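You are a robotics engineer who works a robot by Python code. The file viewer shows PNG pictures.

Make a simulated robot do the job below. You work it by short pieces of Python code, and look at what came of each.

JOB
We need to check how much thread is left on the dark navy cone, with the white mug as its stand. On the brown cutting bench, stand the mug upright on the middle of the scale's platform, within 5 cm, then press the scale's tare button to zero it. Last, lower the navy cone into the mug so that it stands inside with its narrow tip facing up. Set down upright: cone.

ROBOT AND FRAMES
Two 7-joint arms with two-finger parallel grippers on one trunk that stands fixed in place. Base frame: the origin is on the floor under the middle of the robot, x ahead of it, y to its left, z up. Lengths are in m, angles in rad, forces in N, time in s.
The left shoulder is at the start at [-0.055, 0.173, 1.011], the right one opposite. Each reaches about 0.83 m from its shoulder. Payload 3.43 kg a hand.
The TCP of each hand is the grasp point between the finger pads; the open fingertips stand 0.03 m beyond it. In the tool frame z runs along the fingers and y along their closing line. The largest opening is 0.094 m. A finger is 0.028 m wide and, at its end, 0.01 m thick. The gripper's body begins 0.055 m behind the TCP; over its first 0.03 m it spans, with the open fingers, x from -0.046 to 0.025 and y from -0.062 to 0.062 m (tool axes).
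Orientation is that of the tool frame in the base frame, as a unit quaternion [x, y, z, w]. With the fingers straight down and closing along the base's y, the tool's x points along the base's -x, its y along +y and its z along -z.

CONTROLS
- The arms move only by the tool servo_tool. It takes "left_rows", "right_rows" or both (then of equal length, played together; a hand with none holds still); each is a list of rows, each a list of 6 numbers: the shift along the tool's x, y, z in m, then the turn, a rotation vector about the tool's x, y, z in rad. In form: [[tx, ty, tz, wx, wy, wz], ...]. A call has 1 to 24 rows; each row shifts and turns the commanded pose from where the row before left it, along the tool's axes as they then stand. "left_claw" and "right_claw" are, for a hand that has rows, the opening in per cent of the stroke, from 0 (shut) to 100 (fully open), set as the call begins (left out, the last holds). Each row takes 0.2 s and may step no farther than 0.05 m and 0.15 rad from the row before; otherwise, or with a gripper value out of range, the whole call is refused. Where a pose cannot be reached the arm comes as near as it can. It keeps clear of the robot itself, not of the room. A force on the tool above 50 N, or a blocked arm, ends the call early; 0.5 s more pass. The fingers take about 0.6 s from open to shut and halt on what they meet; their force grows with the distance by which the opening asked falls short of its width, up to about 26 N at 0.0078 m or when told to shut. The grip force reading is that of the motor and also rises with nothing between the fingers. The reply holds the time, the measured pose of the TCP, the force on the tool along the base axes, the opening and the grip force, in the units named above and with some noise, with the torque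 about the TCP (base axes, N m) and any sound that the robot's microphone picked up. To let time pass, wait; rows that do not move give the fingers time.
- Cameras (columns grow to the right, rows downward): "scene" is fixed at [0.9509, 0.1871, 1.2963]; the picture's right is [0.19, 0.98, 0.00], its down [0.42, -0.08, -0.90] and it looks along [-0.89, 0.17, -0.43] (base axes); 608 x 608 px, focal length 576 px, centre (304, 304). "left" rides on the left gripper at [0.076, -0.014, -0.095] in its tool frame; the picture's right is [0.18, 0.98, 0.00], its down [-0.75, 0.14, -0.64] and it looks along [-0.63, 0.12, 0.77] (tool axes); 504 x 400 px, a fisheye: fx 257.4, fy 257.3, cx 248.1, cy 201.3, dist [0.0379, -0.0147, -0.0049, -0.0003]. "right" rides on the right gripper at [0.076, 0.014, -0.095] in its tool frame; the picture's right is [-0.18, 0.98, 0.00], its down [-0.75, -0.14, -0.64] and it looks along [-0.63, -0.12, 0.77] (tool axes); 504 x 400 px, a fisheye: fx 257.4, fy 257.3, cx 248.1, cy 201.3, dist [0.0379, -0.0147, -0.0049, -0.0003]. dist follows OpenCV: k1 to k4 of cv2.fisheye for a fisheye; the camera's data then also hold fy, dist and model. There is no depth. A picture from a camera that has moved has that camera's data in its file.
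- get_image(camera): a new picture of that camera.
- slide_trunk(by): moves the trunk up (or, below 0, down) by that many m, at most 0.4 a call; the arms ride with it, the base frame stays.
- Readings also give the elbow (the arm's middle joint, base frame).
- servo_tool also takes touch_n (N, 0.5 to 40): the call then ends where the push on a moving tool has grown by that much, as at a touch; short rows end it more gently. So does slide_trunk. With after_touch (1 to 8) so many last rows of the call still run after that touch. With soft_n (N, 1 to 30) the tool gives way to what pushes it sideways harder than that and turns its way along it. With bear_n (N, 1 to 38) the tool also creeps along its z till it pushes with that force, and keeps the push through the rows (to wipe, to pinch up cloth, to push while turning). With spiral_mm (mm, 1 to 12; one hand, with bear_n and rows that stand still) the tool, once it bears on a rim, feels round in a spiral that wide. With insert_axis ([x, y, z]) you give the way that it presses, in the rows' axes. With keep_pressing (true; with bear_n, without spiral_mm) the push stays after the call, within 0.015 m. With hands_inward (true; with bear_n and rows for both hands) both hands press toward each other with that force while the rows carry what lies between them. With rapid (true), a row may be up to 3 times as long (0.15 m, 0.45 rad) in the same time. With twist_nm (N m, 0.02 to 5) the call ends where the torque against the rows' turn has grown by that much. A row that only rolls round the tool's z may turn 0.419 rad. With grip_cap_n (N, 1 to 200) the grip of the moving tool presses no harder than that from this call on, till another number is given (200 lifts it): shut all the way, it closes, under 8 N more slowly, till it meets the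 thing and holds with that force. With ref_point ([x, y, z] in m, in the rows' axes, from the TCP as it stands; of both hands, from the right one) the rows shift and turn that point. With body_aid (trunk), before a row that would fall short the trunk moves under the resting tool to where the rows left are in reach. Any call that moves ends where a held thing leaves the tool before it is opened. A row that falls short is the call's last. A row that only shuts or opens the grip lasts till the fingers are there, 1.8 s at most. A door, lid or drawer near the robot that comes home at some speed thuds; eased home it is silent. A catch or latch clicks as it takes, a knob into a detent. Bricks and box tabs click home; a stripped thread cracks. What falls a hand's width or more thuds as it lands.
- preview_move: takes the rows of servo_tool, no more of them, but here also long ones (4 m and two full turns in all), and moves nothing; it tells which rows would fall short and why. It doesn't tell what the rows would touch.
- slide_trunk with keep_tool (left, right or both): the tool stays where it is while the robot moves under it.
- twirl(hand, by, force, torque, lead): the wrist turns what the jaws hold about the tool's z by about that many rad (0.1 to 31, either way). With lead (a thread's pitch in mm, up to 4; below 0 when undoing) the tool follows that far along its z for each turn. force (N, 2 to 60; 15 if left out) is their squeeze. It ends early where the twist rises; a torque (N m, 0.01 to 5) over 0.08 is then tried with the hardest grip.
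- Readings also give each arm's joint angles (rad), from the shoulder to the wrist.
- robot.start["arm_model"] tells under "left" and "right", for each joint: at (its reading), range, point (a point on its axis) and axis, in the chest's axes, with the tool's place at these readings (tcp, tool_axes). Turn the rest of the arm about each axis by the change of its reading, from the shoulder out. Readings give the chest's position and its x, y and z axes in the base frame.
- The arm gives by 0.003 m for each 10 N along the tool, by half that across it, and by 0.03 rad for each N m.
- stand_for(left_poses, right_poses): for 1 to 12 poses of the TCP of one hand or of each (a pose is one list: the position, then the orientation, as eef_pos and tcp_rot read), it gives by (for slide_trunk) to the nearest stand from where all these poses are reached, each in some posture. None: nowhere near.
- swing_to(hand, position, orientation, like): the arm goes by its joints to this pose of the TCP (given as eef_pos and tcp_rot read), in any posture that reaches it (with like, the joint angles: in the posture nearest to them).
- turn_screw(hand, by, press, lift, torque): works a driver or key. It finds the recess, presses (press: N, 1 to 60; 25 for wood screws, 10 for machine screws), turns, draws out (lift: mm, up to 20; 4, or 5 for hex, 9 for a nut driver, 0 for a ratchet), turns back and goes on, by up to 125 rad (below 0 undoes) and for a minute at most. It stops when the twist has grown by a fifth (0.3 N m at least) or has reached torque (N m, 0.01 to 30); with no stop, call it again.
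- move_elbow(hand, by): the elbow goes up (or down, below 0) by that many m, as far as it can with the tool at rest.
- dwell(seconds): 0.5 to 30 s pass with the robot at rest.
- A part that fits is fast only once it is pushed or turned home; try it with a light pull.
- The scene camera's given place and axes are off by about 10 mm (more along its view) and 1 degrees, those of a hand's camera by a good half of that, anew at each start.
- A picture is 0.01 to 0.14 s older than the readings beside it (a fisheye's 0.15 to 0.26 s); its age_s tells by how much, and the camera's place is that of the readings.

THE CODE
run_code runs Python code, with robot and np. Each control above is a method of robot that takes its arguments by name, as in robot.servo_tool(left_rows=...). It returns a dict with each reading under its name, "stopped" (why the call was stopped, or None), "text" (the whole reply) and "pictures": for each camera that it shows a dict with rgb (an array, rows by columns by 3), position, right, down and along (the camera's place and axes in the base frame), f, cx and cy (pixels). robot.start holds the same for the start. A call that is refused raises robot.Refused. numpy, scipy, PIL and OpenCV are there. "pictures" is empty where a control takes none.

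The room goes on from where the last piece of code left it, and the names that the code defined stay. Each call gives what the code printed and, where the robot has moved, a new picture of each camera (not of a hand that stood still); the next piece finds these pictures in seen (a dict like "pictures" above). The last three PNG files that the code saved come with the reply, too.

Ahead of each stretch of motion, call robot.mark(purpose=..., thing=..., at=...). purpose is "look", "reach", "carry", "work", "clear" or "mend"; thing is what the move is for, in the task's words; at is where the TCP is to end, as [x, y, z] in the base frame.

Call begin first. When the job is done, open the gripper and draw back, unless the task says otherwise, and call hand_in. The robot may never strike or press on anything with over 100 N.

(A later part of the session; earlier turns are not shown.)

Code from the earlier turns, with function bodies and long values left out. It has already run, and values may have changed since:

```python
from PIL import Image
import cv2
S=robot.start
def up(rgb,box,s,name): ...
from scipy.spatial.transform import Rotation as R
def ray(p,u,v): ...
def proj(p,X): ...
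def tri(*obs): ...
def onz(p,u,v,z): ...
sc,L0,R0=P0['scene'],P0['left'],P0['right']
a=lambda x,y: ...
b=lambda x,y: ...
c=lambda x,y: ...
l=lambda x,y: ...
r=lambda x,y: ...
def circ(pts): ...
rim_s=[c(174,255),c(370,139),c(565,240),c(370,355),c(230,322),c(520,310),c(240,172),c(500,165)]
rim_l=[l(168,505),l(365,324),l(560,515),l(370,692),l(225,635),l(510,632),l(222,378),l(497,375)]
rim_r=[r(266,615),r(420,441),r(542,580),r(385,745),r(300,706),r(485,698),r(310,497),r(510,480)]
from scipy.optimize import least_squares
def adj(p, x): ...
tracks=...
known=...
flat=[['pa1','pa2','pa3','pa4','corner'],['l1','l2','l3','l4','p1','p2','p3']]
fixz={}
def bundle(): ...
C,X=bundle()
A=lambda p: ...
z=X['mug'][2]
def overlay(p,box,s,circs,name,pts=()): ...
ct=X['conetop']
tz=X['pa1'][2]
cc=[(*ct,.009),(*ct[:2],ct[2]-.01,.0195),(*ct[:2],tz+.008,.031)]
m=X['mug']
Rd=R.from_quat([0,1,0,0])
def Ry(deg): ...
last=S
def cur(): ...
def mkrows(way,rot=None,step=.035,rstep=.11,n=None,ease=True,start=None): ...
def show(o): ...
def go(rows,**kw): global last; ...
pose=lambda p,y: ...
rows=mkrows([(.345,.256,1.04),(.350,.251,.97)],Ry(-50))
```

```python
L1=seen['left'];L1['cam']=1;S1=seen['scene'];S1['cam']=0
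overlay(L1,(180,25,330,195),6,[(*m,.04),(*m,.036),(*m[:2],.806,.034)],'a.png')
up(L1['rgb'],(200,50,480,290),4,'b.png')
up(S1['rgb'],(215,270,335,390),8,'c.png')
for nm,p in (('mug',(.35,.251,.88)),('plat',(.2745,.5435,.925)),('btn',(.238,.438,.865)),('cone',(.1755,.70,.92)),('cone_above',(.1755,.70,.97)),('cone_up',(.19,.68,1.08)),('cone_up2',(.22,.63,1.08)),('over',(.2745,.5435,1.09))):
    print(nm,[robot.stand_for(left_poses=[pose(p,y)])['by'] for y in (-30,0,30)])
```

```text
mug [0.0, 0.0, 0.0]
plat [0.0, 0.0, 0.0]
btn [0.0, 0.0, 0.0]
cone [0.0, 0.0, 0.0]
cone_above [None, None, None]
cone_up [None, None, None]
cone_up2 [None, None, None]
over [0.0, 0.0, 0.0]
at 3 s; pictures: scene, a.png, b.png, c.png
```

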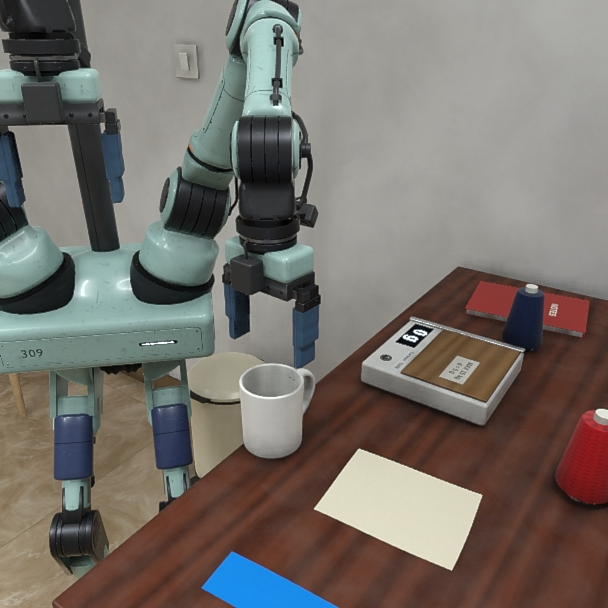

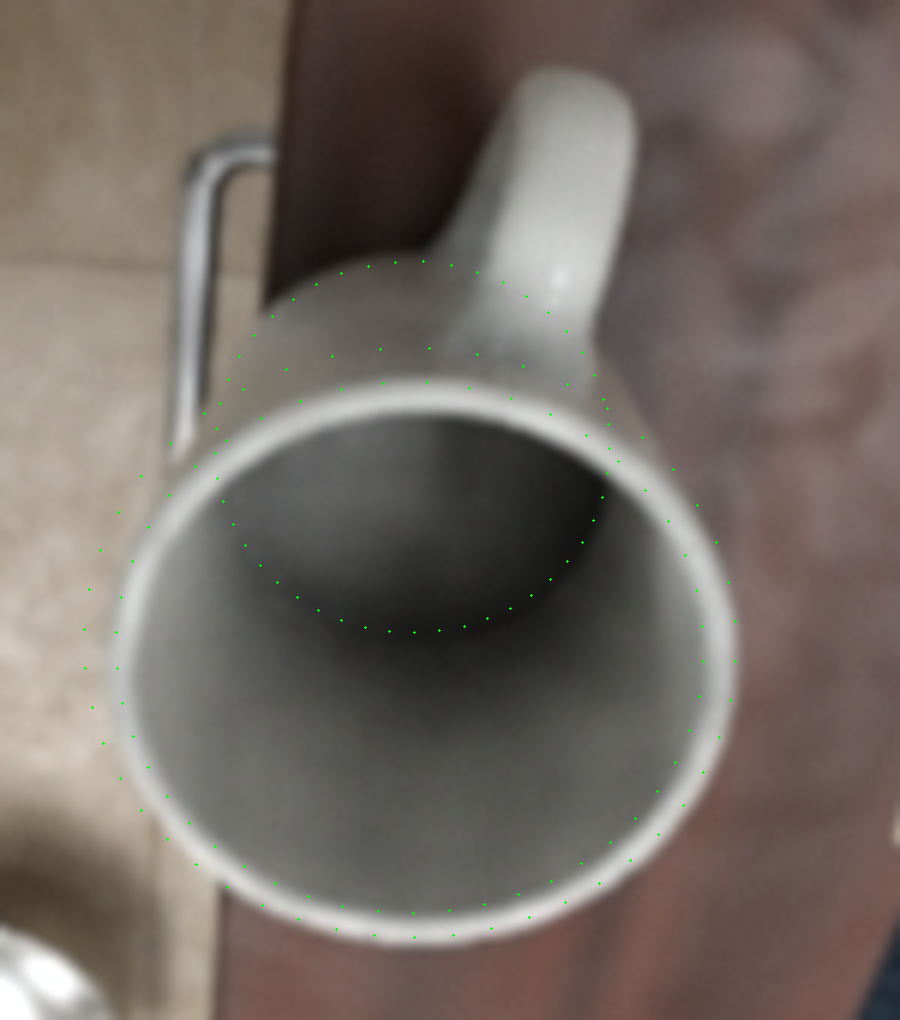

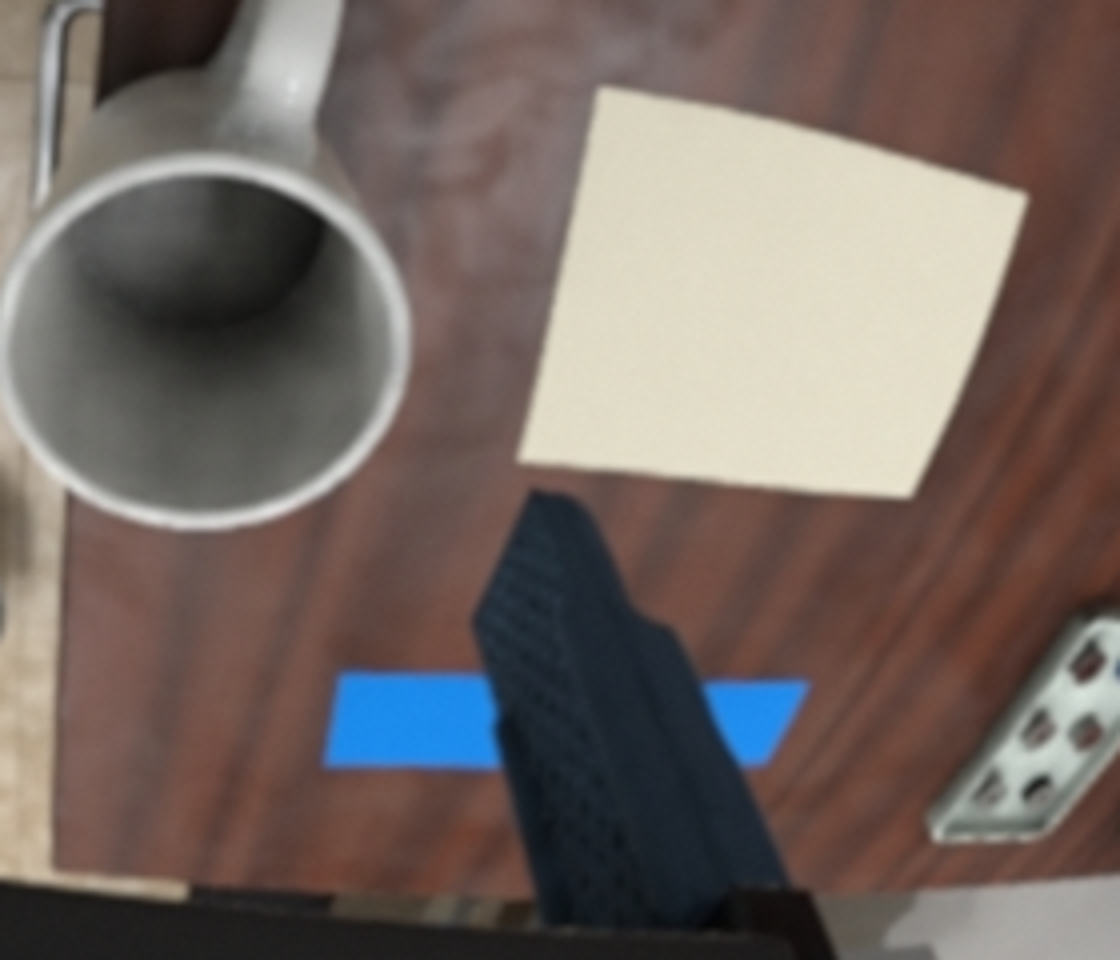

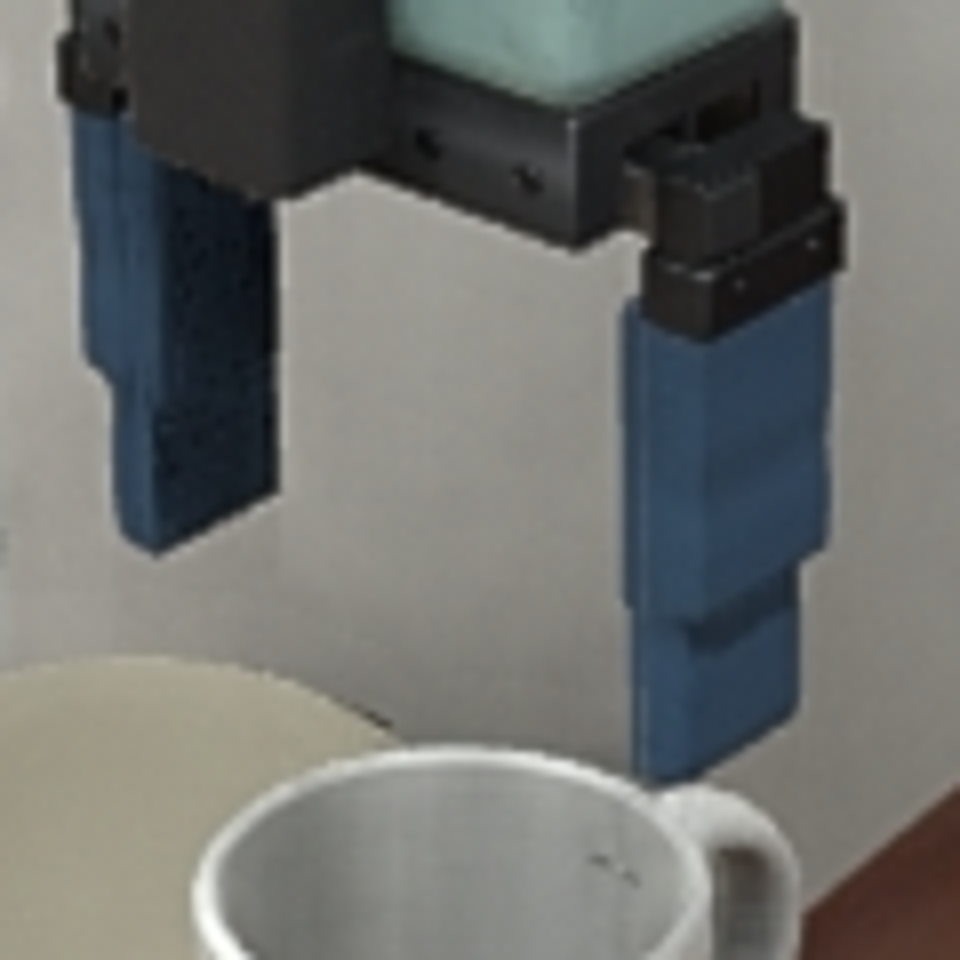

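```python
l1=lambda x,y:(L1,200+x/4-.5,50+y/4-.5)
l1a=lambda x,y:(L1,180+x/6-.5,25+y/6-.5)
tracks['pa1'].append(l1(598,86));tracks['pa2'].append(l1(516,462));tracks['pa3'].append(l1(913,499));tracks['pa4'].append(l1(1030,194))
tracks['corner'].append(l1(52,868))
from scipy.ndimage import map_coordinates,gaussian_filter
def ridge(p,cen,rad,w=.006,n=24,angs=None):
    g=gaussian_filter(p['rgb'].astype(float)[...,2],.6);out=[]
    for t in (np.linspace(0,2*np.pi,n,endpoint=False) if angs is None else np.radians(angs)):
        rr=np.linspace(rad-w,rad+w,61)
        uv=proj(A(p),np.c_[cen[0]+rr*np.cos(t),cen[1]+rr*np.sin(t),cen[2]+0*rr])
        v=map_coordinates(g,[uv[:,1],uv[:,0]],order=3);i=v.argmax()
        if 3<i<57:out.append((p,*uv[i]))
    return out
circles={'mug':sum([ridge(p,m,.038) for p in (sc,L0,R0,L1)],[])}
cinit={'mug':np.r_[m,.038]}
tracks.pop('mug',None)
# finger tip corners, in tool frame, seen by the hand camera
def toolpt(o,v):return np.array(o['left_eef_pos'])+R.from_quat(o['left_tcp_rot']).apply(v)
o1=last
known+= [(toolpt(o1,[0,-.047,.03]),(S1,215+217/8-.5,270+524/8-.5))]
def bundle():
    names=list(tracks);X0=np.array([tri(*tracks[n])[0] for n in names]);cn=list(circles)
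    sig=np.array([[.007,.007,.012,.012,.012,.012],[.004,.004,.006,.007,.007,.007],[.004,.004,.006,.007,.007,.007]])
    N=18+3*len(names)
    def f(x):
        C=x[:18].reshape(3,6);X=x[18:N].reshape(-1,3);Q=x[N:].reshape(-1,4);res=list((C/sig).ravel());cache={}
        def AA(p):
            if id(p) not in cache:cache[id(p)]=adj(p,C[p['cam']])
            return cache[id(p)]
        for n,Xi in zip(names,X):
            for p,u,v in tracks[n]:res+=list((proj(AA(p),Xi)[0]-[u,v])/.7)
        for Xi,(p,u,v) in known:res+=list((proj(AA(p),np.array(Xi))[0]-[u,v])/1.5)
        for g in flat:
            z=np.array([X[names.index(n),2] for n in g]);res+=list((z-z.mean())/.0007)
        for n,z in fixz.items(): res.append((X[names.index(n),2]-z)/.001)
        for n,q in zip(cn,Q):
            for p,u,v in circles[n]:
                P=onz(AA(p),u,v,q[2]);d=np.linalg.norm(P-p['position'])
                res.append((np.linalg.norm(P[:2]-q[:2])-q[3])/(d/p['f']*1.2))
        return np.array(res)
    s=least_squares(f,np.r_[np.zeros(18),X0.ravel(),np.ravel([cinit[n] for n in cn])],loss='soft_l1',f_scale=2,x_scale=.01,max_nfev=30)
    C=s.x[:18].reshape(3,6);X=s.x[18:N].reshape(-1,3);Q=s.x[N:].reshape(-1,4)
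    sda=np.sqrt(np.diag(np.linalg.inv(s.jac.T@s.jac)));sd=sda[18:N].reshape(-1,3)
    print('cost',s.cost,len(s.fun));print(C.round(4))
    for n,Xi,d in zip(names,X,sd):print(n,Xi.round(4),d.round(4),[round(float(np.linalg.norm(proj(adj(p,C[p['cam']]),Xi)[0]-[u,v])),1) for p,u,v in tracks[n]])
    print(cn,Q.round(4),sda[N:].round(4))
    return C,{**dict(zip(names,X)),**dict(zip(cn,Q))}
C,X=bundle()
overlay(L1,(120,125,380,235),4,[],'a.png',[toolpt(o1,[x,y,.03]) for x in(-.013,.013) for y in (-.047,.047)])
```

```text
cost 47.31387405845468 218
[[-0.0108  0.0031  0.0025 -0.0098  0.0027  0.0007]
 [-0.0023 -0.0037 -0.0071 -0.0026 -0.0004 -0.0104]
 [-0.0032  0.0028  0.0013 -0.0015 -0.0033 -0.007 ]]
button [0.2375 0.4388 0.8377] [0.0015 0.0015 0.0022] [0.3, 0.2, 0.6]
conetop [0.1724 0.7059 0.9046] [0.0029 0.003  0.0024] [0.1, 0.2]
p1 [0.2846 0.4463 0.8405] [0.0016 0.0015 0.0019] [0.5, 0.7, 0.6]
p2 [0.1743 0.5571 0.8405] [0.0022 0.002  0.002 ] [0.8, 0.5]
p3 [0.3734 0.5339 0.8405] [0.002  0.0019 0.002 ] [0.5, 0.5]
l1 [0.3073 0.4946 0.8413] [0.0017 0.0016 0.0019] [0.7, 0.2, 0.5]
l2 [0.2572 0.5453 0.841 ] [0.002  0.0019 0.002 ] [0.1, 0.1]
l3 [0.2824 0.57   0.8413] [0.0022 0.002  0.002 ] [0.6, 0.7]
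l4 [0.3326 0.5192 0.8413] [0.0018 0.0018 0.0019] [0.5, 0.8, 0.3]
pa1 [0.3868 0.357  0.7984] [0.0013 0.0013 0.0019] [1.1, 0.7, 0.5]
pa2 [0.4767 0.2785 0.7989] [0.0014 0.0014 0.0018] [0.7, 0.4, 0.3, 0.6]
pa3 [0.5818 0.3989 0.7992] [0.0019 0.0019 0.0019] [0.4, 1.1, 1.2, 0.8]
pa4 [0.4914 0.4763 0.7986] [0.0018 0.0018 0.0019] [0.5, 0.8, 0.6, 0.5]
corner [0.5421 0.0122 0.7978] [0.0018 0.0019 0.0019] [0.3, 1.8, 1.6, 1.2]
['mug'] [[0.3514 0.25   0.8945 0.0378]] [0.0009 0.0009 0.0014 0.0002]
at 3 s; pictures: a.png
```

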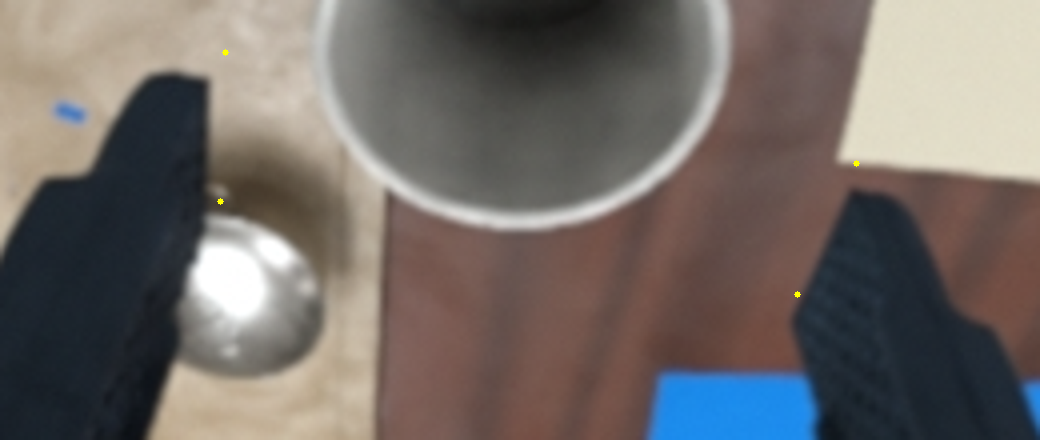

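```python
fa=lambda x,y:(L1,120+x/4-.5,125+y/4-.5)
s1=lambda x,y:(S1,215+x/8-.5,270+y/8-.5)
s0l=lambda x,y:(sc,240+x/7-.5,90+y/7-.5)
s0r=lambda x,y:(sc,x/7-.5,90+y/7-.5)
oR={'left_eef_pos':S['right_eef_pos'],'left_tcp_rot':S['right_tcp_rot']}
fing=[(o1,1,-1,fa(208,79)),(o1,1,1,fa(853,190)),(o1,-1,1,fa(792,322)),
(o1,-1,-1,s1(157,556)),(o1,1,-1,s1(279,491)),
(S,1,1,s0l(764,683)),(S,-1,1,s0l(803,724)),(S,-1,-1,s0l(235,747)),(oR,1,-1,s0r(180,775)),(oR,-1,-1,s0r(135,821))]
def bundle():
    names=list(tracks);X0=np.array([tri(*tracks[n])[0] for n in names]);cn=list(circles)
    sig=np.array([[.007,.007,.012,.012,.012,.012],[.004,.004,.006,.007,.007,.007],[.004,.004,.006,.007,.007,.007]])
    N=18+3*len(names);N2=N+4*len(cn)
    pics=[]
    for ob in sum(tracks.values(),[])+sum(circles.values(),[]):
        if ob[0]['cam']==1 and id(ob[0]) not in pics:pics.append(id(ob[0]))
    psig=np.array([.0006]*3+[.002]*3)
    def f(x):
        C=x[:18].reshape(3,6);X=x[18:N].reshape(-1,3);Q=x[N:N2].reshape(-1,4);hw,tz=x[N2:N2+2];D=x[N2+2:].reshape(-1,6)
        res=list((C/sig).ravel())+list((D/psig).ravel())+[(hw-.013)/.001,(tz-.03)/.002];cache={}
        def AA(p):
            if id(p) not in cache:cache[id(p)]=adj(p,C[p['cam']]+(D[pics.index(id(p))] if id(p) in pics else 0))
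            return cache[id(p)]
        for n,Xi in zip(names,X):
            for p,u,v in tracks[n]:res+=list((proj(AA(p),Xi)[0]-[u,v])/.7)
        for o,sx,sy,(p,u,v) in fing:res+=list((proj(adj(p,C[p['cam']]),toolpt(o,[sx*hw,sy*.047,tz]))[0]-[u,v])/1.)
        for g in flat:
            z=np.array([X[names.index(n),2] for n in g]);res+=list((z-z.mean())/.0007)
        for n,z in fixz.items(): res.append((X[names.index(n),2]-z)/.001)
        for n,q in zip(cn,Q):
            for p,u,v in circles[n]:
                P=onz(AA(p),u,v,q[2]);d=np.linalg.norm(P-p['position'])
                res.append((np.linalg.norm(P[:2]-q[:2])-q[3])/(d/p['f']*1.2))
        return np.array(res)
    s=least_squares(f,np.r_[np.zeros(18),X0.ravel(),np.ravel([cinit[n] for n in cn]),.013,.03,np.zeros(6*len(pics))],loss='soft_l1',f_scale=2,x_scale=.01,max_nfev=20)
    C=s.x[:18].reshape(3,6);X=s.x[18:N].reshape(-1,3);Q=s.x[N:N2].reshape(-1,4)
    sda=np.sqrt(np.diag(np.linalg.inv(s.jac.T@s.jac)));sd=sda[18:N].reshape(-1,3)
    print('cost',s.cost,len(s.fun),'finger',s.x[N2:N2+2]);print(C.round(4));print(s.x[N2+2:].reshape(-1,6).round(4))
    for n,Xi,d in zip(names,X,sd):print(n,Xi.round(4),d.round(4),[round(float(np.linalg.norm(proj(adj(p,C[p['cam']]),Xi)[0]-[u,v])),1) for p,u,v in tracks[n]])
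    print(cn,Q.round(4),sda[N:N2].round(4))
    return C,{**dict(zip(names,X)),**dict(zip(cn,Q))}
C,X=bundle()
```

```text
cost 57.991990532681164 242 finger [0.01327753 0.02989213]
[[-0.0074  0.0011  0.0036 -0.0122 -0.0006 -0.0049]
 [-0.0021 -0.0081 -0.0068 -0.0053  0.0054 -0.0107]
 [-0.0022  0.0005  0.0012 -0.0011 -0.0003 -0.0077]]
[[ 0.0002  0.0003  0.0003 -0.0009 -0.0003  0.0015]
 [-0.0007  0.0002 -0.0008 -0.0005  0.0002 -0.0026]]
button [0.2351 0.4406 0.837 ] [0.0015 0.0015 0.0026] [0.3, 0.8, 0.5]
conetop [0.1694 0.7065 0.905 ] [0.0026 0.0029 0.0028] [0.3, 1.0]
p1 [0.2821 0.4482 0.8402] [0.0015 0.0013 0.0024] [0.6, 1.2, 0.5]
p2 [0.1719 0.5583 0.8403] [0.0021 0.002  0.0024] [0.8, 1.2]
p3 [0.3706 0.5364 0.8403] [0.0018 0.0016 0.0024] [0.4, 1.1]
l1 [0.3046 0.4966 0.841 ] [0.0016 0.0015 0.0024] [0.7, 0.5, 0.4]
l2 [0.2546 0.547  0.8408] [0.0019 0.0018 0.0024] [0.2, 0.7]
l3 [0.2796 0.5718 0.8411] [0.002  0.0018 0.0024] [0.7, 0.0]
l4 [0.3298 0.5213 0.841 ] [0.0017 0.0015 0.0024] [0.5, 0.3, 0.4]
pa1 [0.3843 0.3596 0.7971] [0.0012 0.0011 0.0023] [1.2, 1.1, 0.7]
pa2 [0.4747 0.2815 0.7975] [0.0012 0.0011 0.0022] [0.7, 0.3, 0.2, 0.2]
pa3 [0.5794 0.4029 0.798 ] [0.0015 0.0014 0.0023] [0.4, 0.7, 1.0, 1.1]
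pa4 [0.4886 0.4798 0.7974] [0.0016 0.0014 0.0023] [0.2, 0.6, 0.4, 1.1]
corner [0.5421 0.015  0.7961] [0.0015 0.0015 0.0023] [0.4, 1.0, 2.2, 1.6]
['mug'] [[0.3491 0.2524 0.893  0.0377]] [0.0008 0.0006 0.002  0.0002]
at 3 s; pictures: none, as the robot has not moved
```

```python
robot.mark(purpose='reach',thing='white mug',at=[.3497,.252,.88])
go(mkrows([(.3497,.252,.88)],Ry(-50),step=.022))
if last['stopped'] is None:
    go([[0]*6],left_claw=0,grip_cap_n=20)
```

```text
t: 4.5
left_eef_pos: [0.3501, 0.252, 0.8801]
left_tcp_rot: [0.422, 0.907, -0.002, 0.002]
left_contact_force: [-0.5, -0.4, -0.4]
left_wrist_torque: [0.01, -0.04, 0.01]
left_finger_gap: 0.0942
left_gripper_force: 0.1
left_joint angles: [0.117, 0.302, 0.044, 1.906, -0.478, 0.817, -0.663]
left_elbow: [0.1113, 0.2896, 1.2659]
right_eef_pos: [0.2942, 0.0398, 1.1451]
right_tcp_rot: [0.0, 1.0, 0.0, 0.0]
right_contact_force: [-0.7, -0.2, -0.6]
right_wrist_torque: [-0.03, 0.02, 0.0]
right_finger_gap: 0.0939
right_gripper_force: 0.1
right_joint angles: [-0.686, 0.368, 0.215, 1.332, -0.403, 1.637, 0.88]
right_elbow: [0.099, -0.1772, 1.2959]
left joints allow a turn about the tool's z of: [2.443, -4.538]
trunk travel left (down, up): [-0.287, 0.049]
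chest position: [-0.0836, -0.0006, 1.0153]
chest axes: [[0.9906, 0.0, -0.1368], [0.0, 1.0, 0.0], [0.1368, 0.0, 0.9906]]
t: 5.4
left_eef_pos: [0.3505, 0.2518, 0.8802]
left_tcp_rot: [0.422, 0.907, -0.001, 0.002]
left_contact_force: [1.0, 2.2, -0.4]
left_mean force: [0.47, 0.26, 0.08]
left_wrist_torque: [0.02, 0.02, 0.0]
left_finger_gap: 0.0807
left_gripper_force: 18.3
left_joint angles: [0.115, 0.302, 0.044, 1.906, -0.48, 0.817, -0.66]
left_elbow: [0.1113, 0.2896, 1.2659]
right_eef_pos: [0.2942, 0.04, 1.145]
right_tcp_rot: [0.0, 1.0, 0.0, 0.0]
right_contact_force: [-0.6, 0.3, -0.4]
right_mean force: [0.15, -0.16, 0.15]
right_wrist_torque: [0.0, 0.01, 0.01]
right_finger_gap: 0.0939
right_gripper_force: 0.1
right_joint angles: [-0.686, 0.368, 0.215, 1.332, -0.403, 1.637, 0.88]
right_elbow: [0.099, -0.1772, 1.2959]
left joints allow a turn about the tool's z of: [2.443, -4.538]
trunk travel left (down, up): [-0.287, 0.049]
chest position: [-0.0836, -0.0005, 1.0153]
chest axes: [[0.9906, 0.0, -0.1369], [0.0, 1.0, -0.0001], [0.1369, 0.0001, 0.9906]]
at 5 s; pictures: scene, left
```

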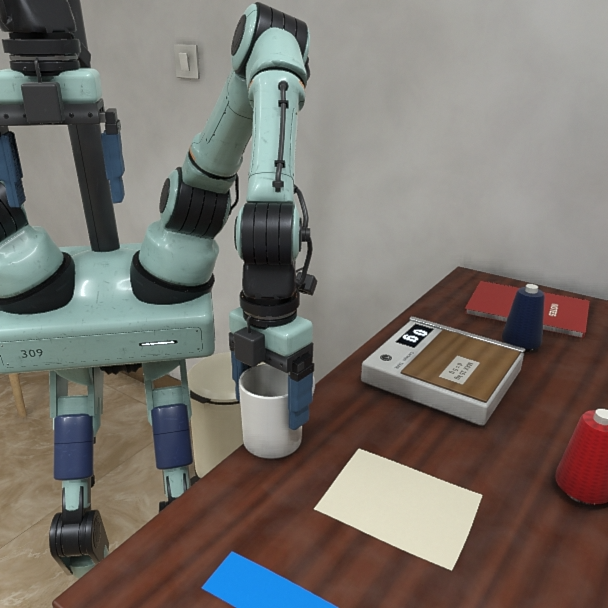

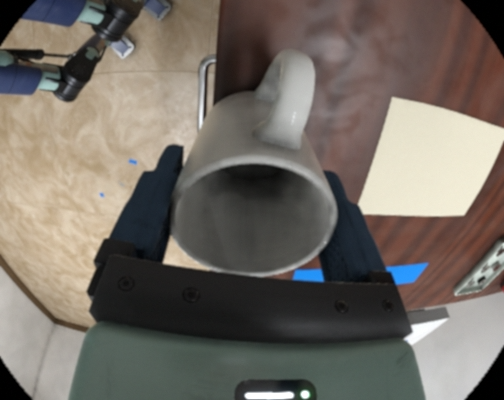

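```python
L2=seen['left'];L2['cam']=1;o2=last
pc=np.array([.272,.547])
robot.mark(purpose='carry',thing='white mug',at=[*pc,.923])
rows=mkrows([(.350,.252,.975),(*pc,.975),(*pc,.938)],Ry(-40),step=.036)
print(len(rows),robot.preview_move(left_rows=rows)['text'])
go(rows)
```

```text
15 every row is in reach
t: 9.0
left_eef_pos: [0.2704, 0.5479, 0.9378]
left_tcp_rot: [0.343, 0.939, 0.0, -0.002]
left_contact_force: [0.7, 0.4, -2.3]
left_wrist_torque: [0.01, -0.01, -0.03]
left_finger_gap: 0.0808
left_gripper_force: 17.6
left_joint angles: [0.595, 0.276, -0.216, 1.447, -0.094, 1.08, -1.489]
left_elbow: [0.0759, 0.3438, 1.2526]
right_eef_pos: [0.2943, 0.0401, 1.145]
right_tcp_rot: [0.0, 1.0, 0.0, 0.0]
right_contact_force: [0.6, 0.1, -0.4]
right_wrist_torque: [0.01, 0.02, -0.01]
right_finger_gap: 0.0939
right_gripper_force: 0.0
right_joint angles: [-0.686, 0.368, 0.215, 1.33, -0.403, 1.637, 0.88]
right_elbow: [0.099, -0.1772, 1.2959]
left joints allow a turn about the tool's z of: [1.571, -5.236]
trunk travel left (down, up): [-0.287, 0.049]
chest position: [-0.0835, -0.0004, 1.0153]
chest axes: [[0.9906, 0.0, -0.1369], [0.0, 1.0, -0.0002], [0.1369, 0.0002, 0.9906]]
at 9 s; pictures: scene, left
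```

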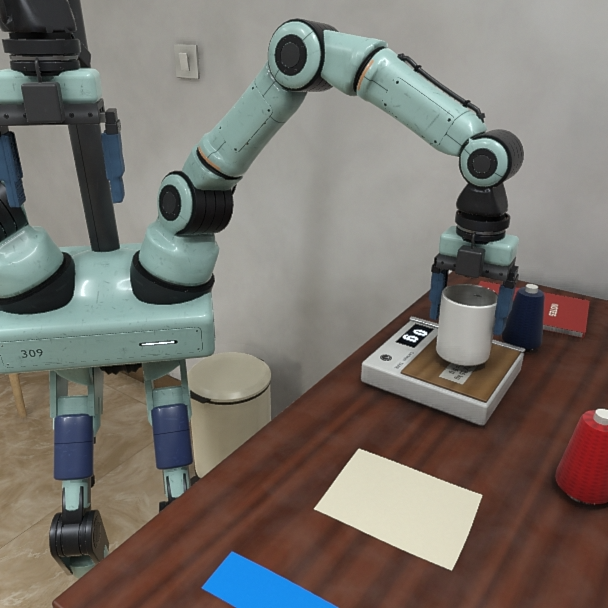

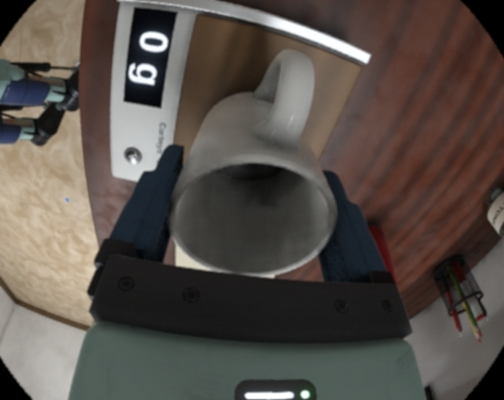

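```python
L3=seen['left'];L3['cam']=1;o3=last
go(mkrows([(.271,.547,.917)],Ry(-40),n=9,ease=False),touch_n=3)
up(L3['rgb'],(100,0,230,200),5,'a.png')
```

```text
t: 10.9
left_eef_pos: [0.2712, 0.5456, 0.9263]
left_tcp_rot: [0.343, 0.939, 0.0, -0.002]
left_contact_force: [1.3, 0.5, -2.4]
left_wrist_torque: [0.0, 0.0, 0.03]
left_finger_gap: 0.0808
left_gripper_force: 18.0
left_joint angles: [0.597, 0.291, -0.216, 1.461, -0.093, 1.052, -1.485]
left_elbow: [0.0811, 0.3485, 1.2486]
right_eef_pos: [0.2942, 0.0399, 1.145]
right_tcp_rot: [0.0, 1.0, 0.0, 0.0]
right_contact_force: [0.4, -0.5, 0.1]
right_wrist_torque: [0.02, 0.0, 0.04]
right_finger_gap: 0.0939
right_gripper_force: 0.0
right_joint angles: [-0.686, 0.368, 0.215, 1.332, -0.403, 1.637, 0.88]
right_elbow: [0.099, -0.1772, 1.2959]
left joints allow a turn about the tool's z of: [1.571, -5.236]
trunk travel left (down, up): [-0.287, 0.049]
chest position: [-0.0836, -0.0005, 1.0153]
chest axes: [[0.9906, 0.0, -0.1369], [0.0, 1.0, -0.0001], [0.1369, 0.0001, 0.9906]]
stopped in row 7 (left hand): the force on the tool changed by as much as was asked; the commanded pose now lies on the row's line, as far along as the tool got
at 11 s; pictures: scene, left, a.png
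```

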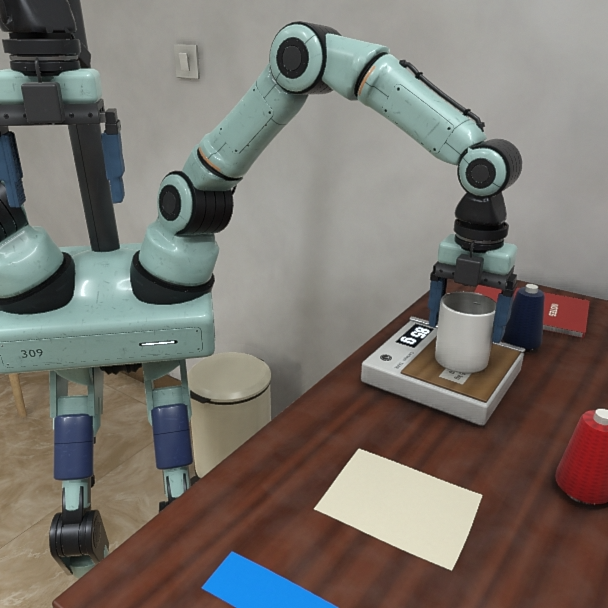

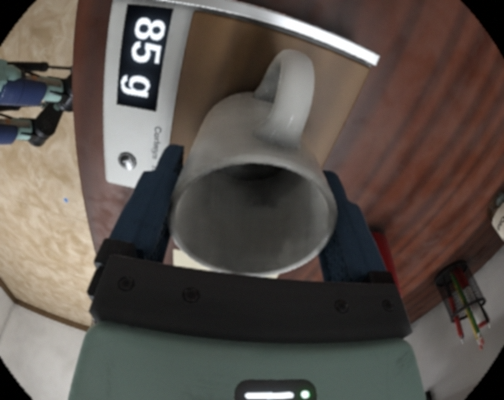

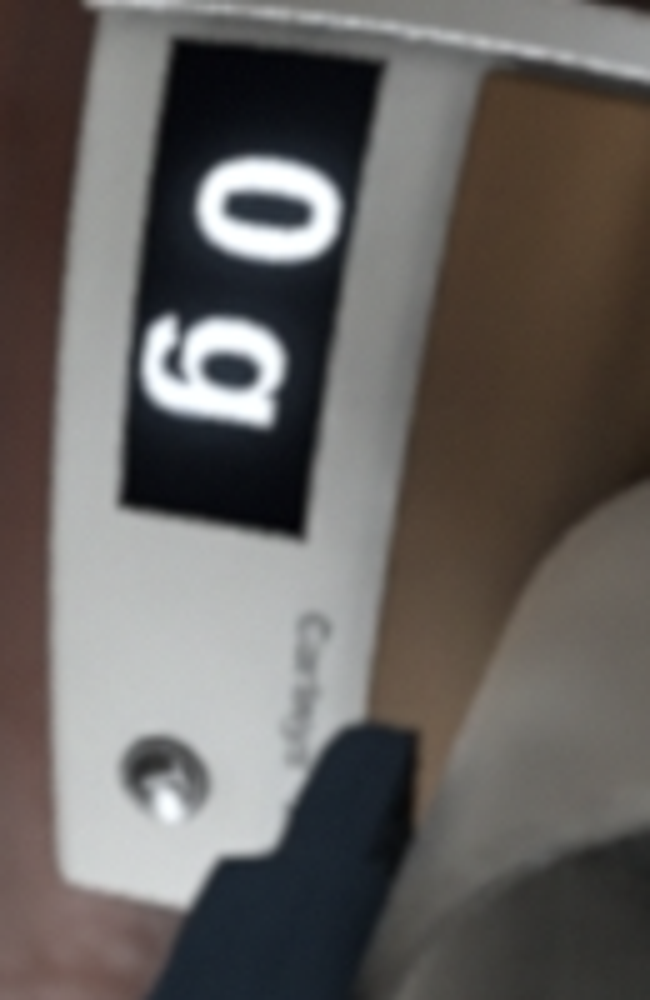

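```python
L4=seen['left'];L4['cam']=1;o4=last
l3=lambda x,y:(L3,100+x/5-.5,y/5-.5)
tracks['button'].append(l3(164,779))
tracks['d1']=[a(222,326),b(378,203),l3(117,505)]
tracks['d2']=[a(295,351),b(416,291),l3(305,541)]
tracks['d3']=[a(302,258),b(568,118),l3(171,39)]
tracks['d4']=[a(374,277),b(601,200),l3(387,63)]
C,X=bundle()
def avg(cam,n=8):
    ps=[robot.get_image(camera=cam)['pictures'][cam] for _ in range(n)]
    p=dict(ps[-1]);p['rgb']=np.mean([q['rgb'] for q in ps],0).round().astype(np.uint8)
    for k in('position','right','down','along'):p[k]=np.mean([q[k] for q in ps],0)
    p['cam']={'scene':0,'left':1,'right':2}[cam];return p
up(sc['rgb'],(355,335,425,395),14,'a.png')
up(L4['rgb'],(100,135,160,195),14,'b.png')
up(R0['rgb'],(440,0,500,60),14,'c.png')
```

```text
cost 61.13665250499415 274 finger [0.01330778 0.0298179 ]
[[-0.0076  0.0018  0.0034 -0.011  -0.0002 -0.0048]
 [-0.0021 -0.0082 -0.0069 -0.0063  0.0052 -0.0098]
 [-0.0022  0.0003  0.0012 -0.0012 -0.0004 -0.0067]]
[[ 0.0002  0.0003  0.0003 -0.0009 -0.0003  0.0013]
 [-0.     -0.      0.     -0.0001 -0.0003  0.0002]
 [-0.0007  0.0002 -0.0009 -0.0005  0.0004 -0.0027]]
button [0.2357 0.4408 0.8371] [0.001  0.001  0.0021] [0.5, 0.9, 0.5, 0.4]
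conetop [0.1698 0.7065 0.9055] [0.002  0.0022 0.0026] [0.3, 1.0]
p1 [0.2823 0.4482 0.8406] [0.0012 0.0011 0.0022] [0.6, 1.2, 0.5]
p2 [0.1723 0.5583 0.8407] [0.0017 0.0015 0.0022] [0.7, 1.1]
p3 [0.3709 0.5363 0.8407] [0.0015 0.0013 0.0022] [0.4, 1.1]
l1 [0.305  0.4966 0.8414] [0.0013 0.0012 0.0022] [0.7, 0.5, 0.5]
l2 [0.2549 0.547  0.8412] [0.0015 0.0014 0.0022] [0.2, 0.6]
l3 [0.28   0.5718 0.8416] [0.0016 0.0014 0.0022] [0.7, 0.0]
l4 [0.3301 0.5213 0.8414] [0.0013 0.0012 0.0022] [0.5, 0.3, 0.4]
pa1 [0.3846 0.3596 0.7974] [0.0011 0.001  0.0021] [1.3, 1.0, 0.7]
pa2 [0.4749 0.2815 0.7978] [0.0011 0.001  0.0021] [0.7, 0.2, 0.2, 0.3]
pa3 [0.5797 0.4027 0.7983] [0.0012 0.0013 0.0022] [0.4, 0.8, 1.0, 1.1]
pa4 [0.4888 0.4797 0.7977] [0.0012 0.0012 0.0021] [0.2, 0.6, 0.4, 1.0]
corner [0.5422 0.0151 0.7963] [0.0015 0.0012 0.0022] [0.5, 1.0, 2.3, 1.5]
d1 [0.1915 0.4705 0.838 ] [0.001  0.001  0.0022] [0.1, 0.5, 0.1]
d2 [0.2149 0.4933 0.8371] [0.001  0.001  0.0022] [0.5, 0.9, 0.4]
d3 [0.1378 0.5239 0.837 ] [0.0012 0.0011 0.0025] [0.9, 0.1, 0.5]
d4 [0.1603 0.5473 0.8358] [0.0012 0.001  0.0024] [0.1, 1.3, 0.3]
['mug'] [[0.3492 0.2524 0.8931 0.0377]] [0.0008 0.0006 0.0019 0.0002]
at 11 s; pictures: a.png, b.png, c.png
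```

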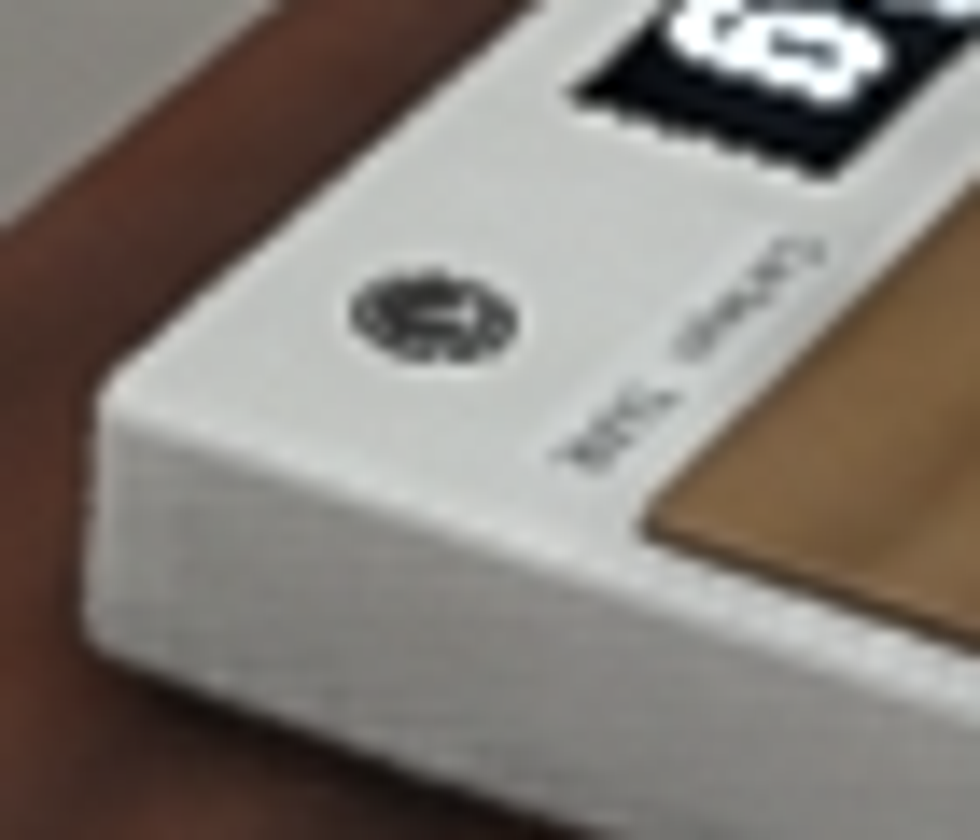

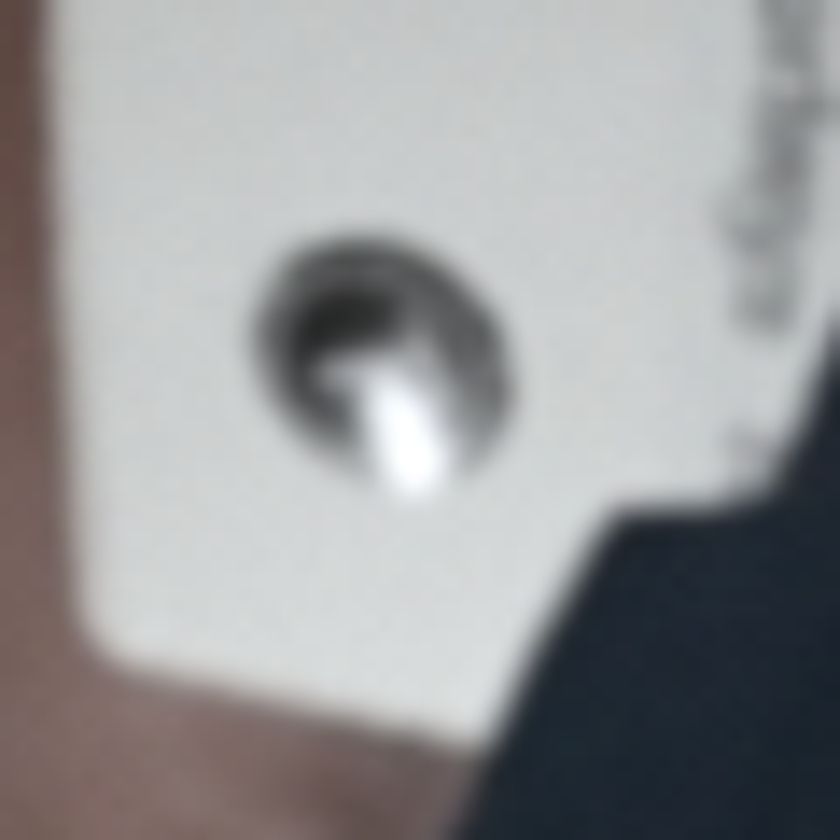

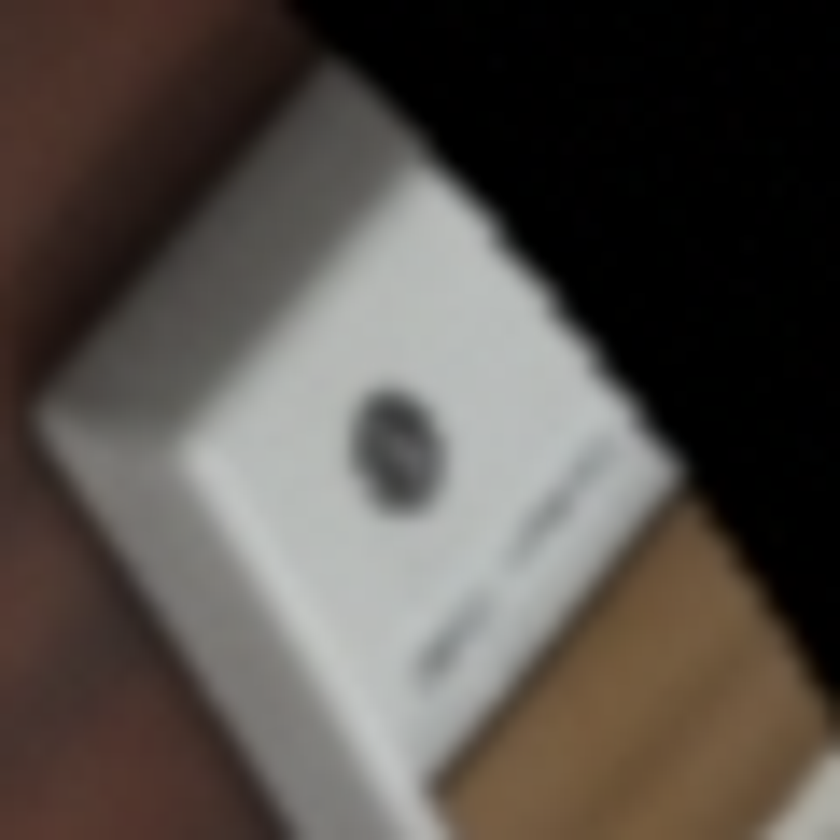

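```python
p,_=cur()
robot.mark(purpose='clear',thing='white mug',at=[p[0],p[1],.995])
go([[0]*6]+mkrows([(p[0],p[1],.995)],step=.026),left_claw=100,grip_cap_n=200)
L5=last['pictures'].get('left') or robot.get_image(camera='left')['pictures']['left'];L5['cam']=1;o5=last
Image.fromarray(L5['rgb']).resize((1008,800),Image.BICUBIC).save('a.png')
bt=np.array([.2357,.4408])
if last['stopped'] is None and last['left_finger_gap']>.09:
    robot.mark(purpose='reach',thing="scale's tare button",at=[*bt,.872])
    rows=mkrows([(bt[0]-.003,bt[1]-.008,1.005),(*bt,.888)],Ry(55),rstep=.145)
    print(len(rows),robot.preview_move(left_rows=rows)['text'])
    go(rows,left_claw=0)
```

```text
t: 12.8
left_eef_pos: [0.2702, 0.543, 0.9963]
left_tcp_rot: [0.343, 0.939, 0.0, -0.002]
left_contact_force: [-0.3, -0.8, 1.1]
left_wrist_torque: [-0.01, 0.0, 0.0]
left_finger_gap: 0.0939
left_gripper_force: 0.0
left_joint angles: [0.569, 0.215, -0.211, 1.353, -0.113, 1.239, -1.473]
left_elbow: [0.061, 0.3356, 1.2664]
right_eef_pos: [0.2942, 0.0398, 1.145]
right_tcp_rot: [0.0, 1.0, 0.0, 0.0]
right_contact_force: [0.0, -0.2, -0.6]
right_wrist_torque: [0.0, 0.01, 0.02]
right_finger_gap: 0.0939
right_gripper_force: 0.0
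right_joint angles: [-0.686, 0.368, 0.215, 1.332, -0.403, 1.637, 0.88]
right_elbow: [0.099, -0.1772, 1.2959]
left joints allow a turn about the tool's z of: [1.571, -5.236]
trunk travel left (down, up): [-0.287, 0.049]
chest position: [-0.0836, -0.0006, 1.0153]
chest axes: [[0.9906, 0.0, -0.1368], [0.0, 1.0, 0.0], [0.1368, 0.0, 0.9906]]
15 every row is in reach
t: 16.4
left_eef_pos: [0.2381, 0.4452, 0.8875]
left_tcp_rot: [-0.463, 0.887, -0.001, 0.001]
left_contact_force: [-0.9, -0.2, 0.4]
left_wrist_torque: [0.01, -0.05, 0.0]
left_finger_gap: 0.0002
left_gripper_force: 19.1
left_joint angles: [0.44, 0.115, -0.23, 1.953, -0.227, 0.759, 0.412]
left_elbow: [0.0439, 0.3167, 1.286]
right_eef_pos: [0.2942, 0.0398, 1.145]
right_tcp_rot: [0.0, 1.0, 0.0, 0.0]
right_contact_force: [0.5, -0.1, 0.8]
right_wrist_torque: [0.0, 0.03, 0.01]
right_finger_gap: 0.0939
right_gripper_force: 0.1
right_joint angles: [-0.686, 0.368, 0.215, 1.332, -0.403, 1.637, 0.88]
right_elbow: [0.099, -0.1772, 1.2959]
left joints allow a turn about the tool's z of: [3.491, -2.618]
trunk travel left (down, up): [-0.287, 0.049]
chest position: [-0.0836, -0.0006, 1.0153]
chest axes: [[0.9906, 0.0, -0.1369], [0.0, 1.0, 0.0], [0.1369, 0.0, 0.9906]]
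at 16 s; pictures: scene, left, a.png
```

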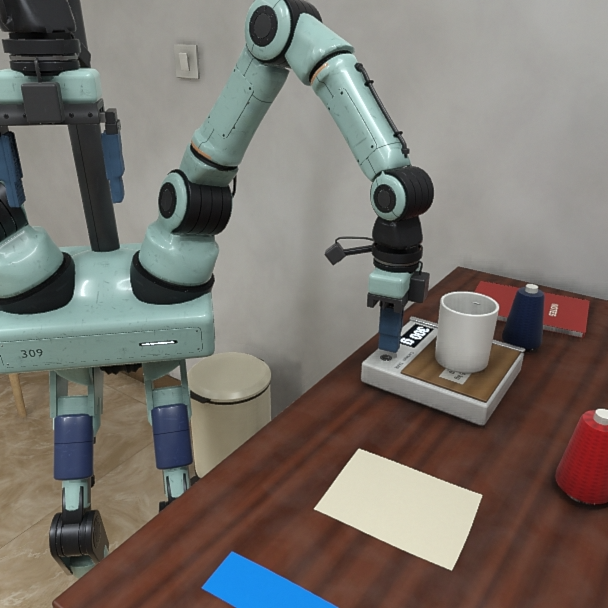

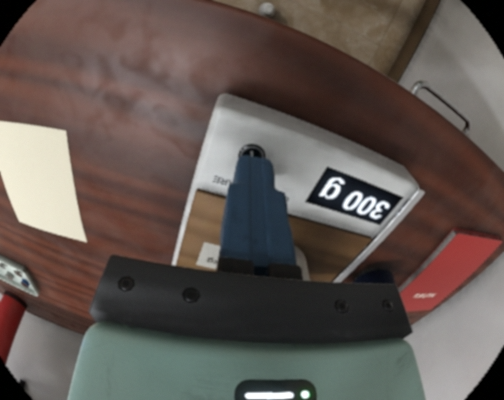

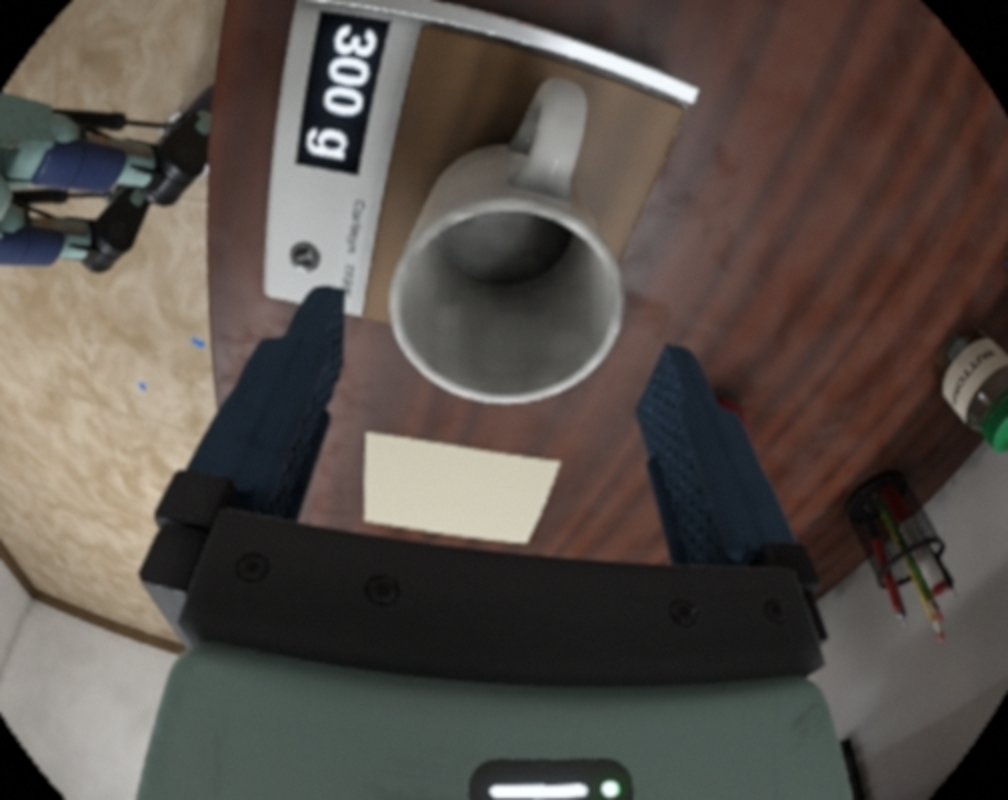

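```python
L6=seen['left'];L6['cam']=1;o6=last;S6=seen['scene'];S6['cam']=0
overlay(L6,(200,110,420,240),5,[(*X['button'],.0085)],'a.png',[X[k] for k in('d1','d2','d3','d4','p1','p2')])
overlay(S6,(360,260,510,400),7,[(*X['button'],.0085)],'b.png')
print(onz(A(L6),252,155,.837),onz(A(L5),152,127.5,.837))
```

```text
[0.23620125 0.44164638 0.837     ] [0.23664635 0.43884137 0.837     ]
at 16 s; pictures: a.png, b.png
```

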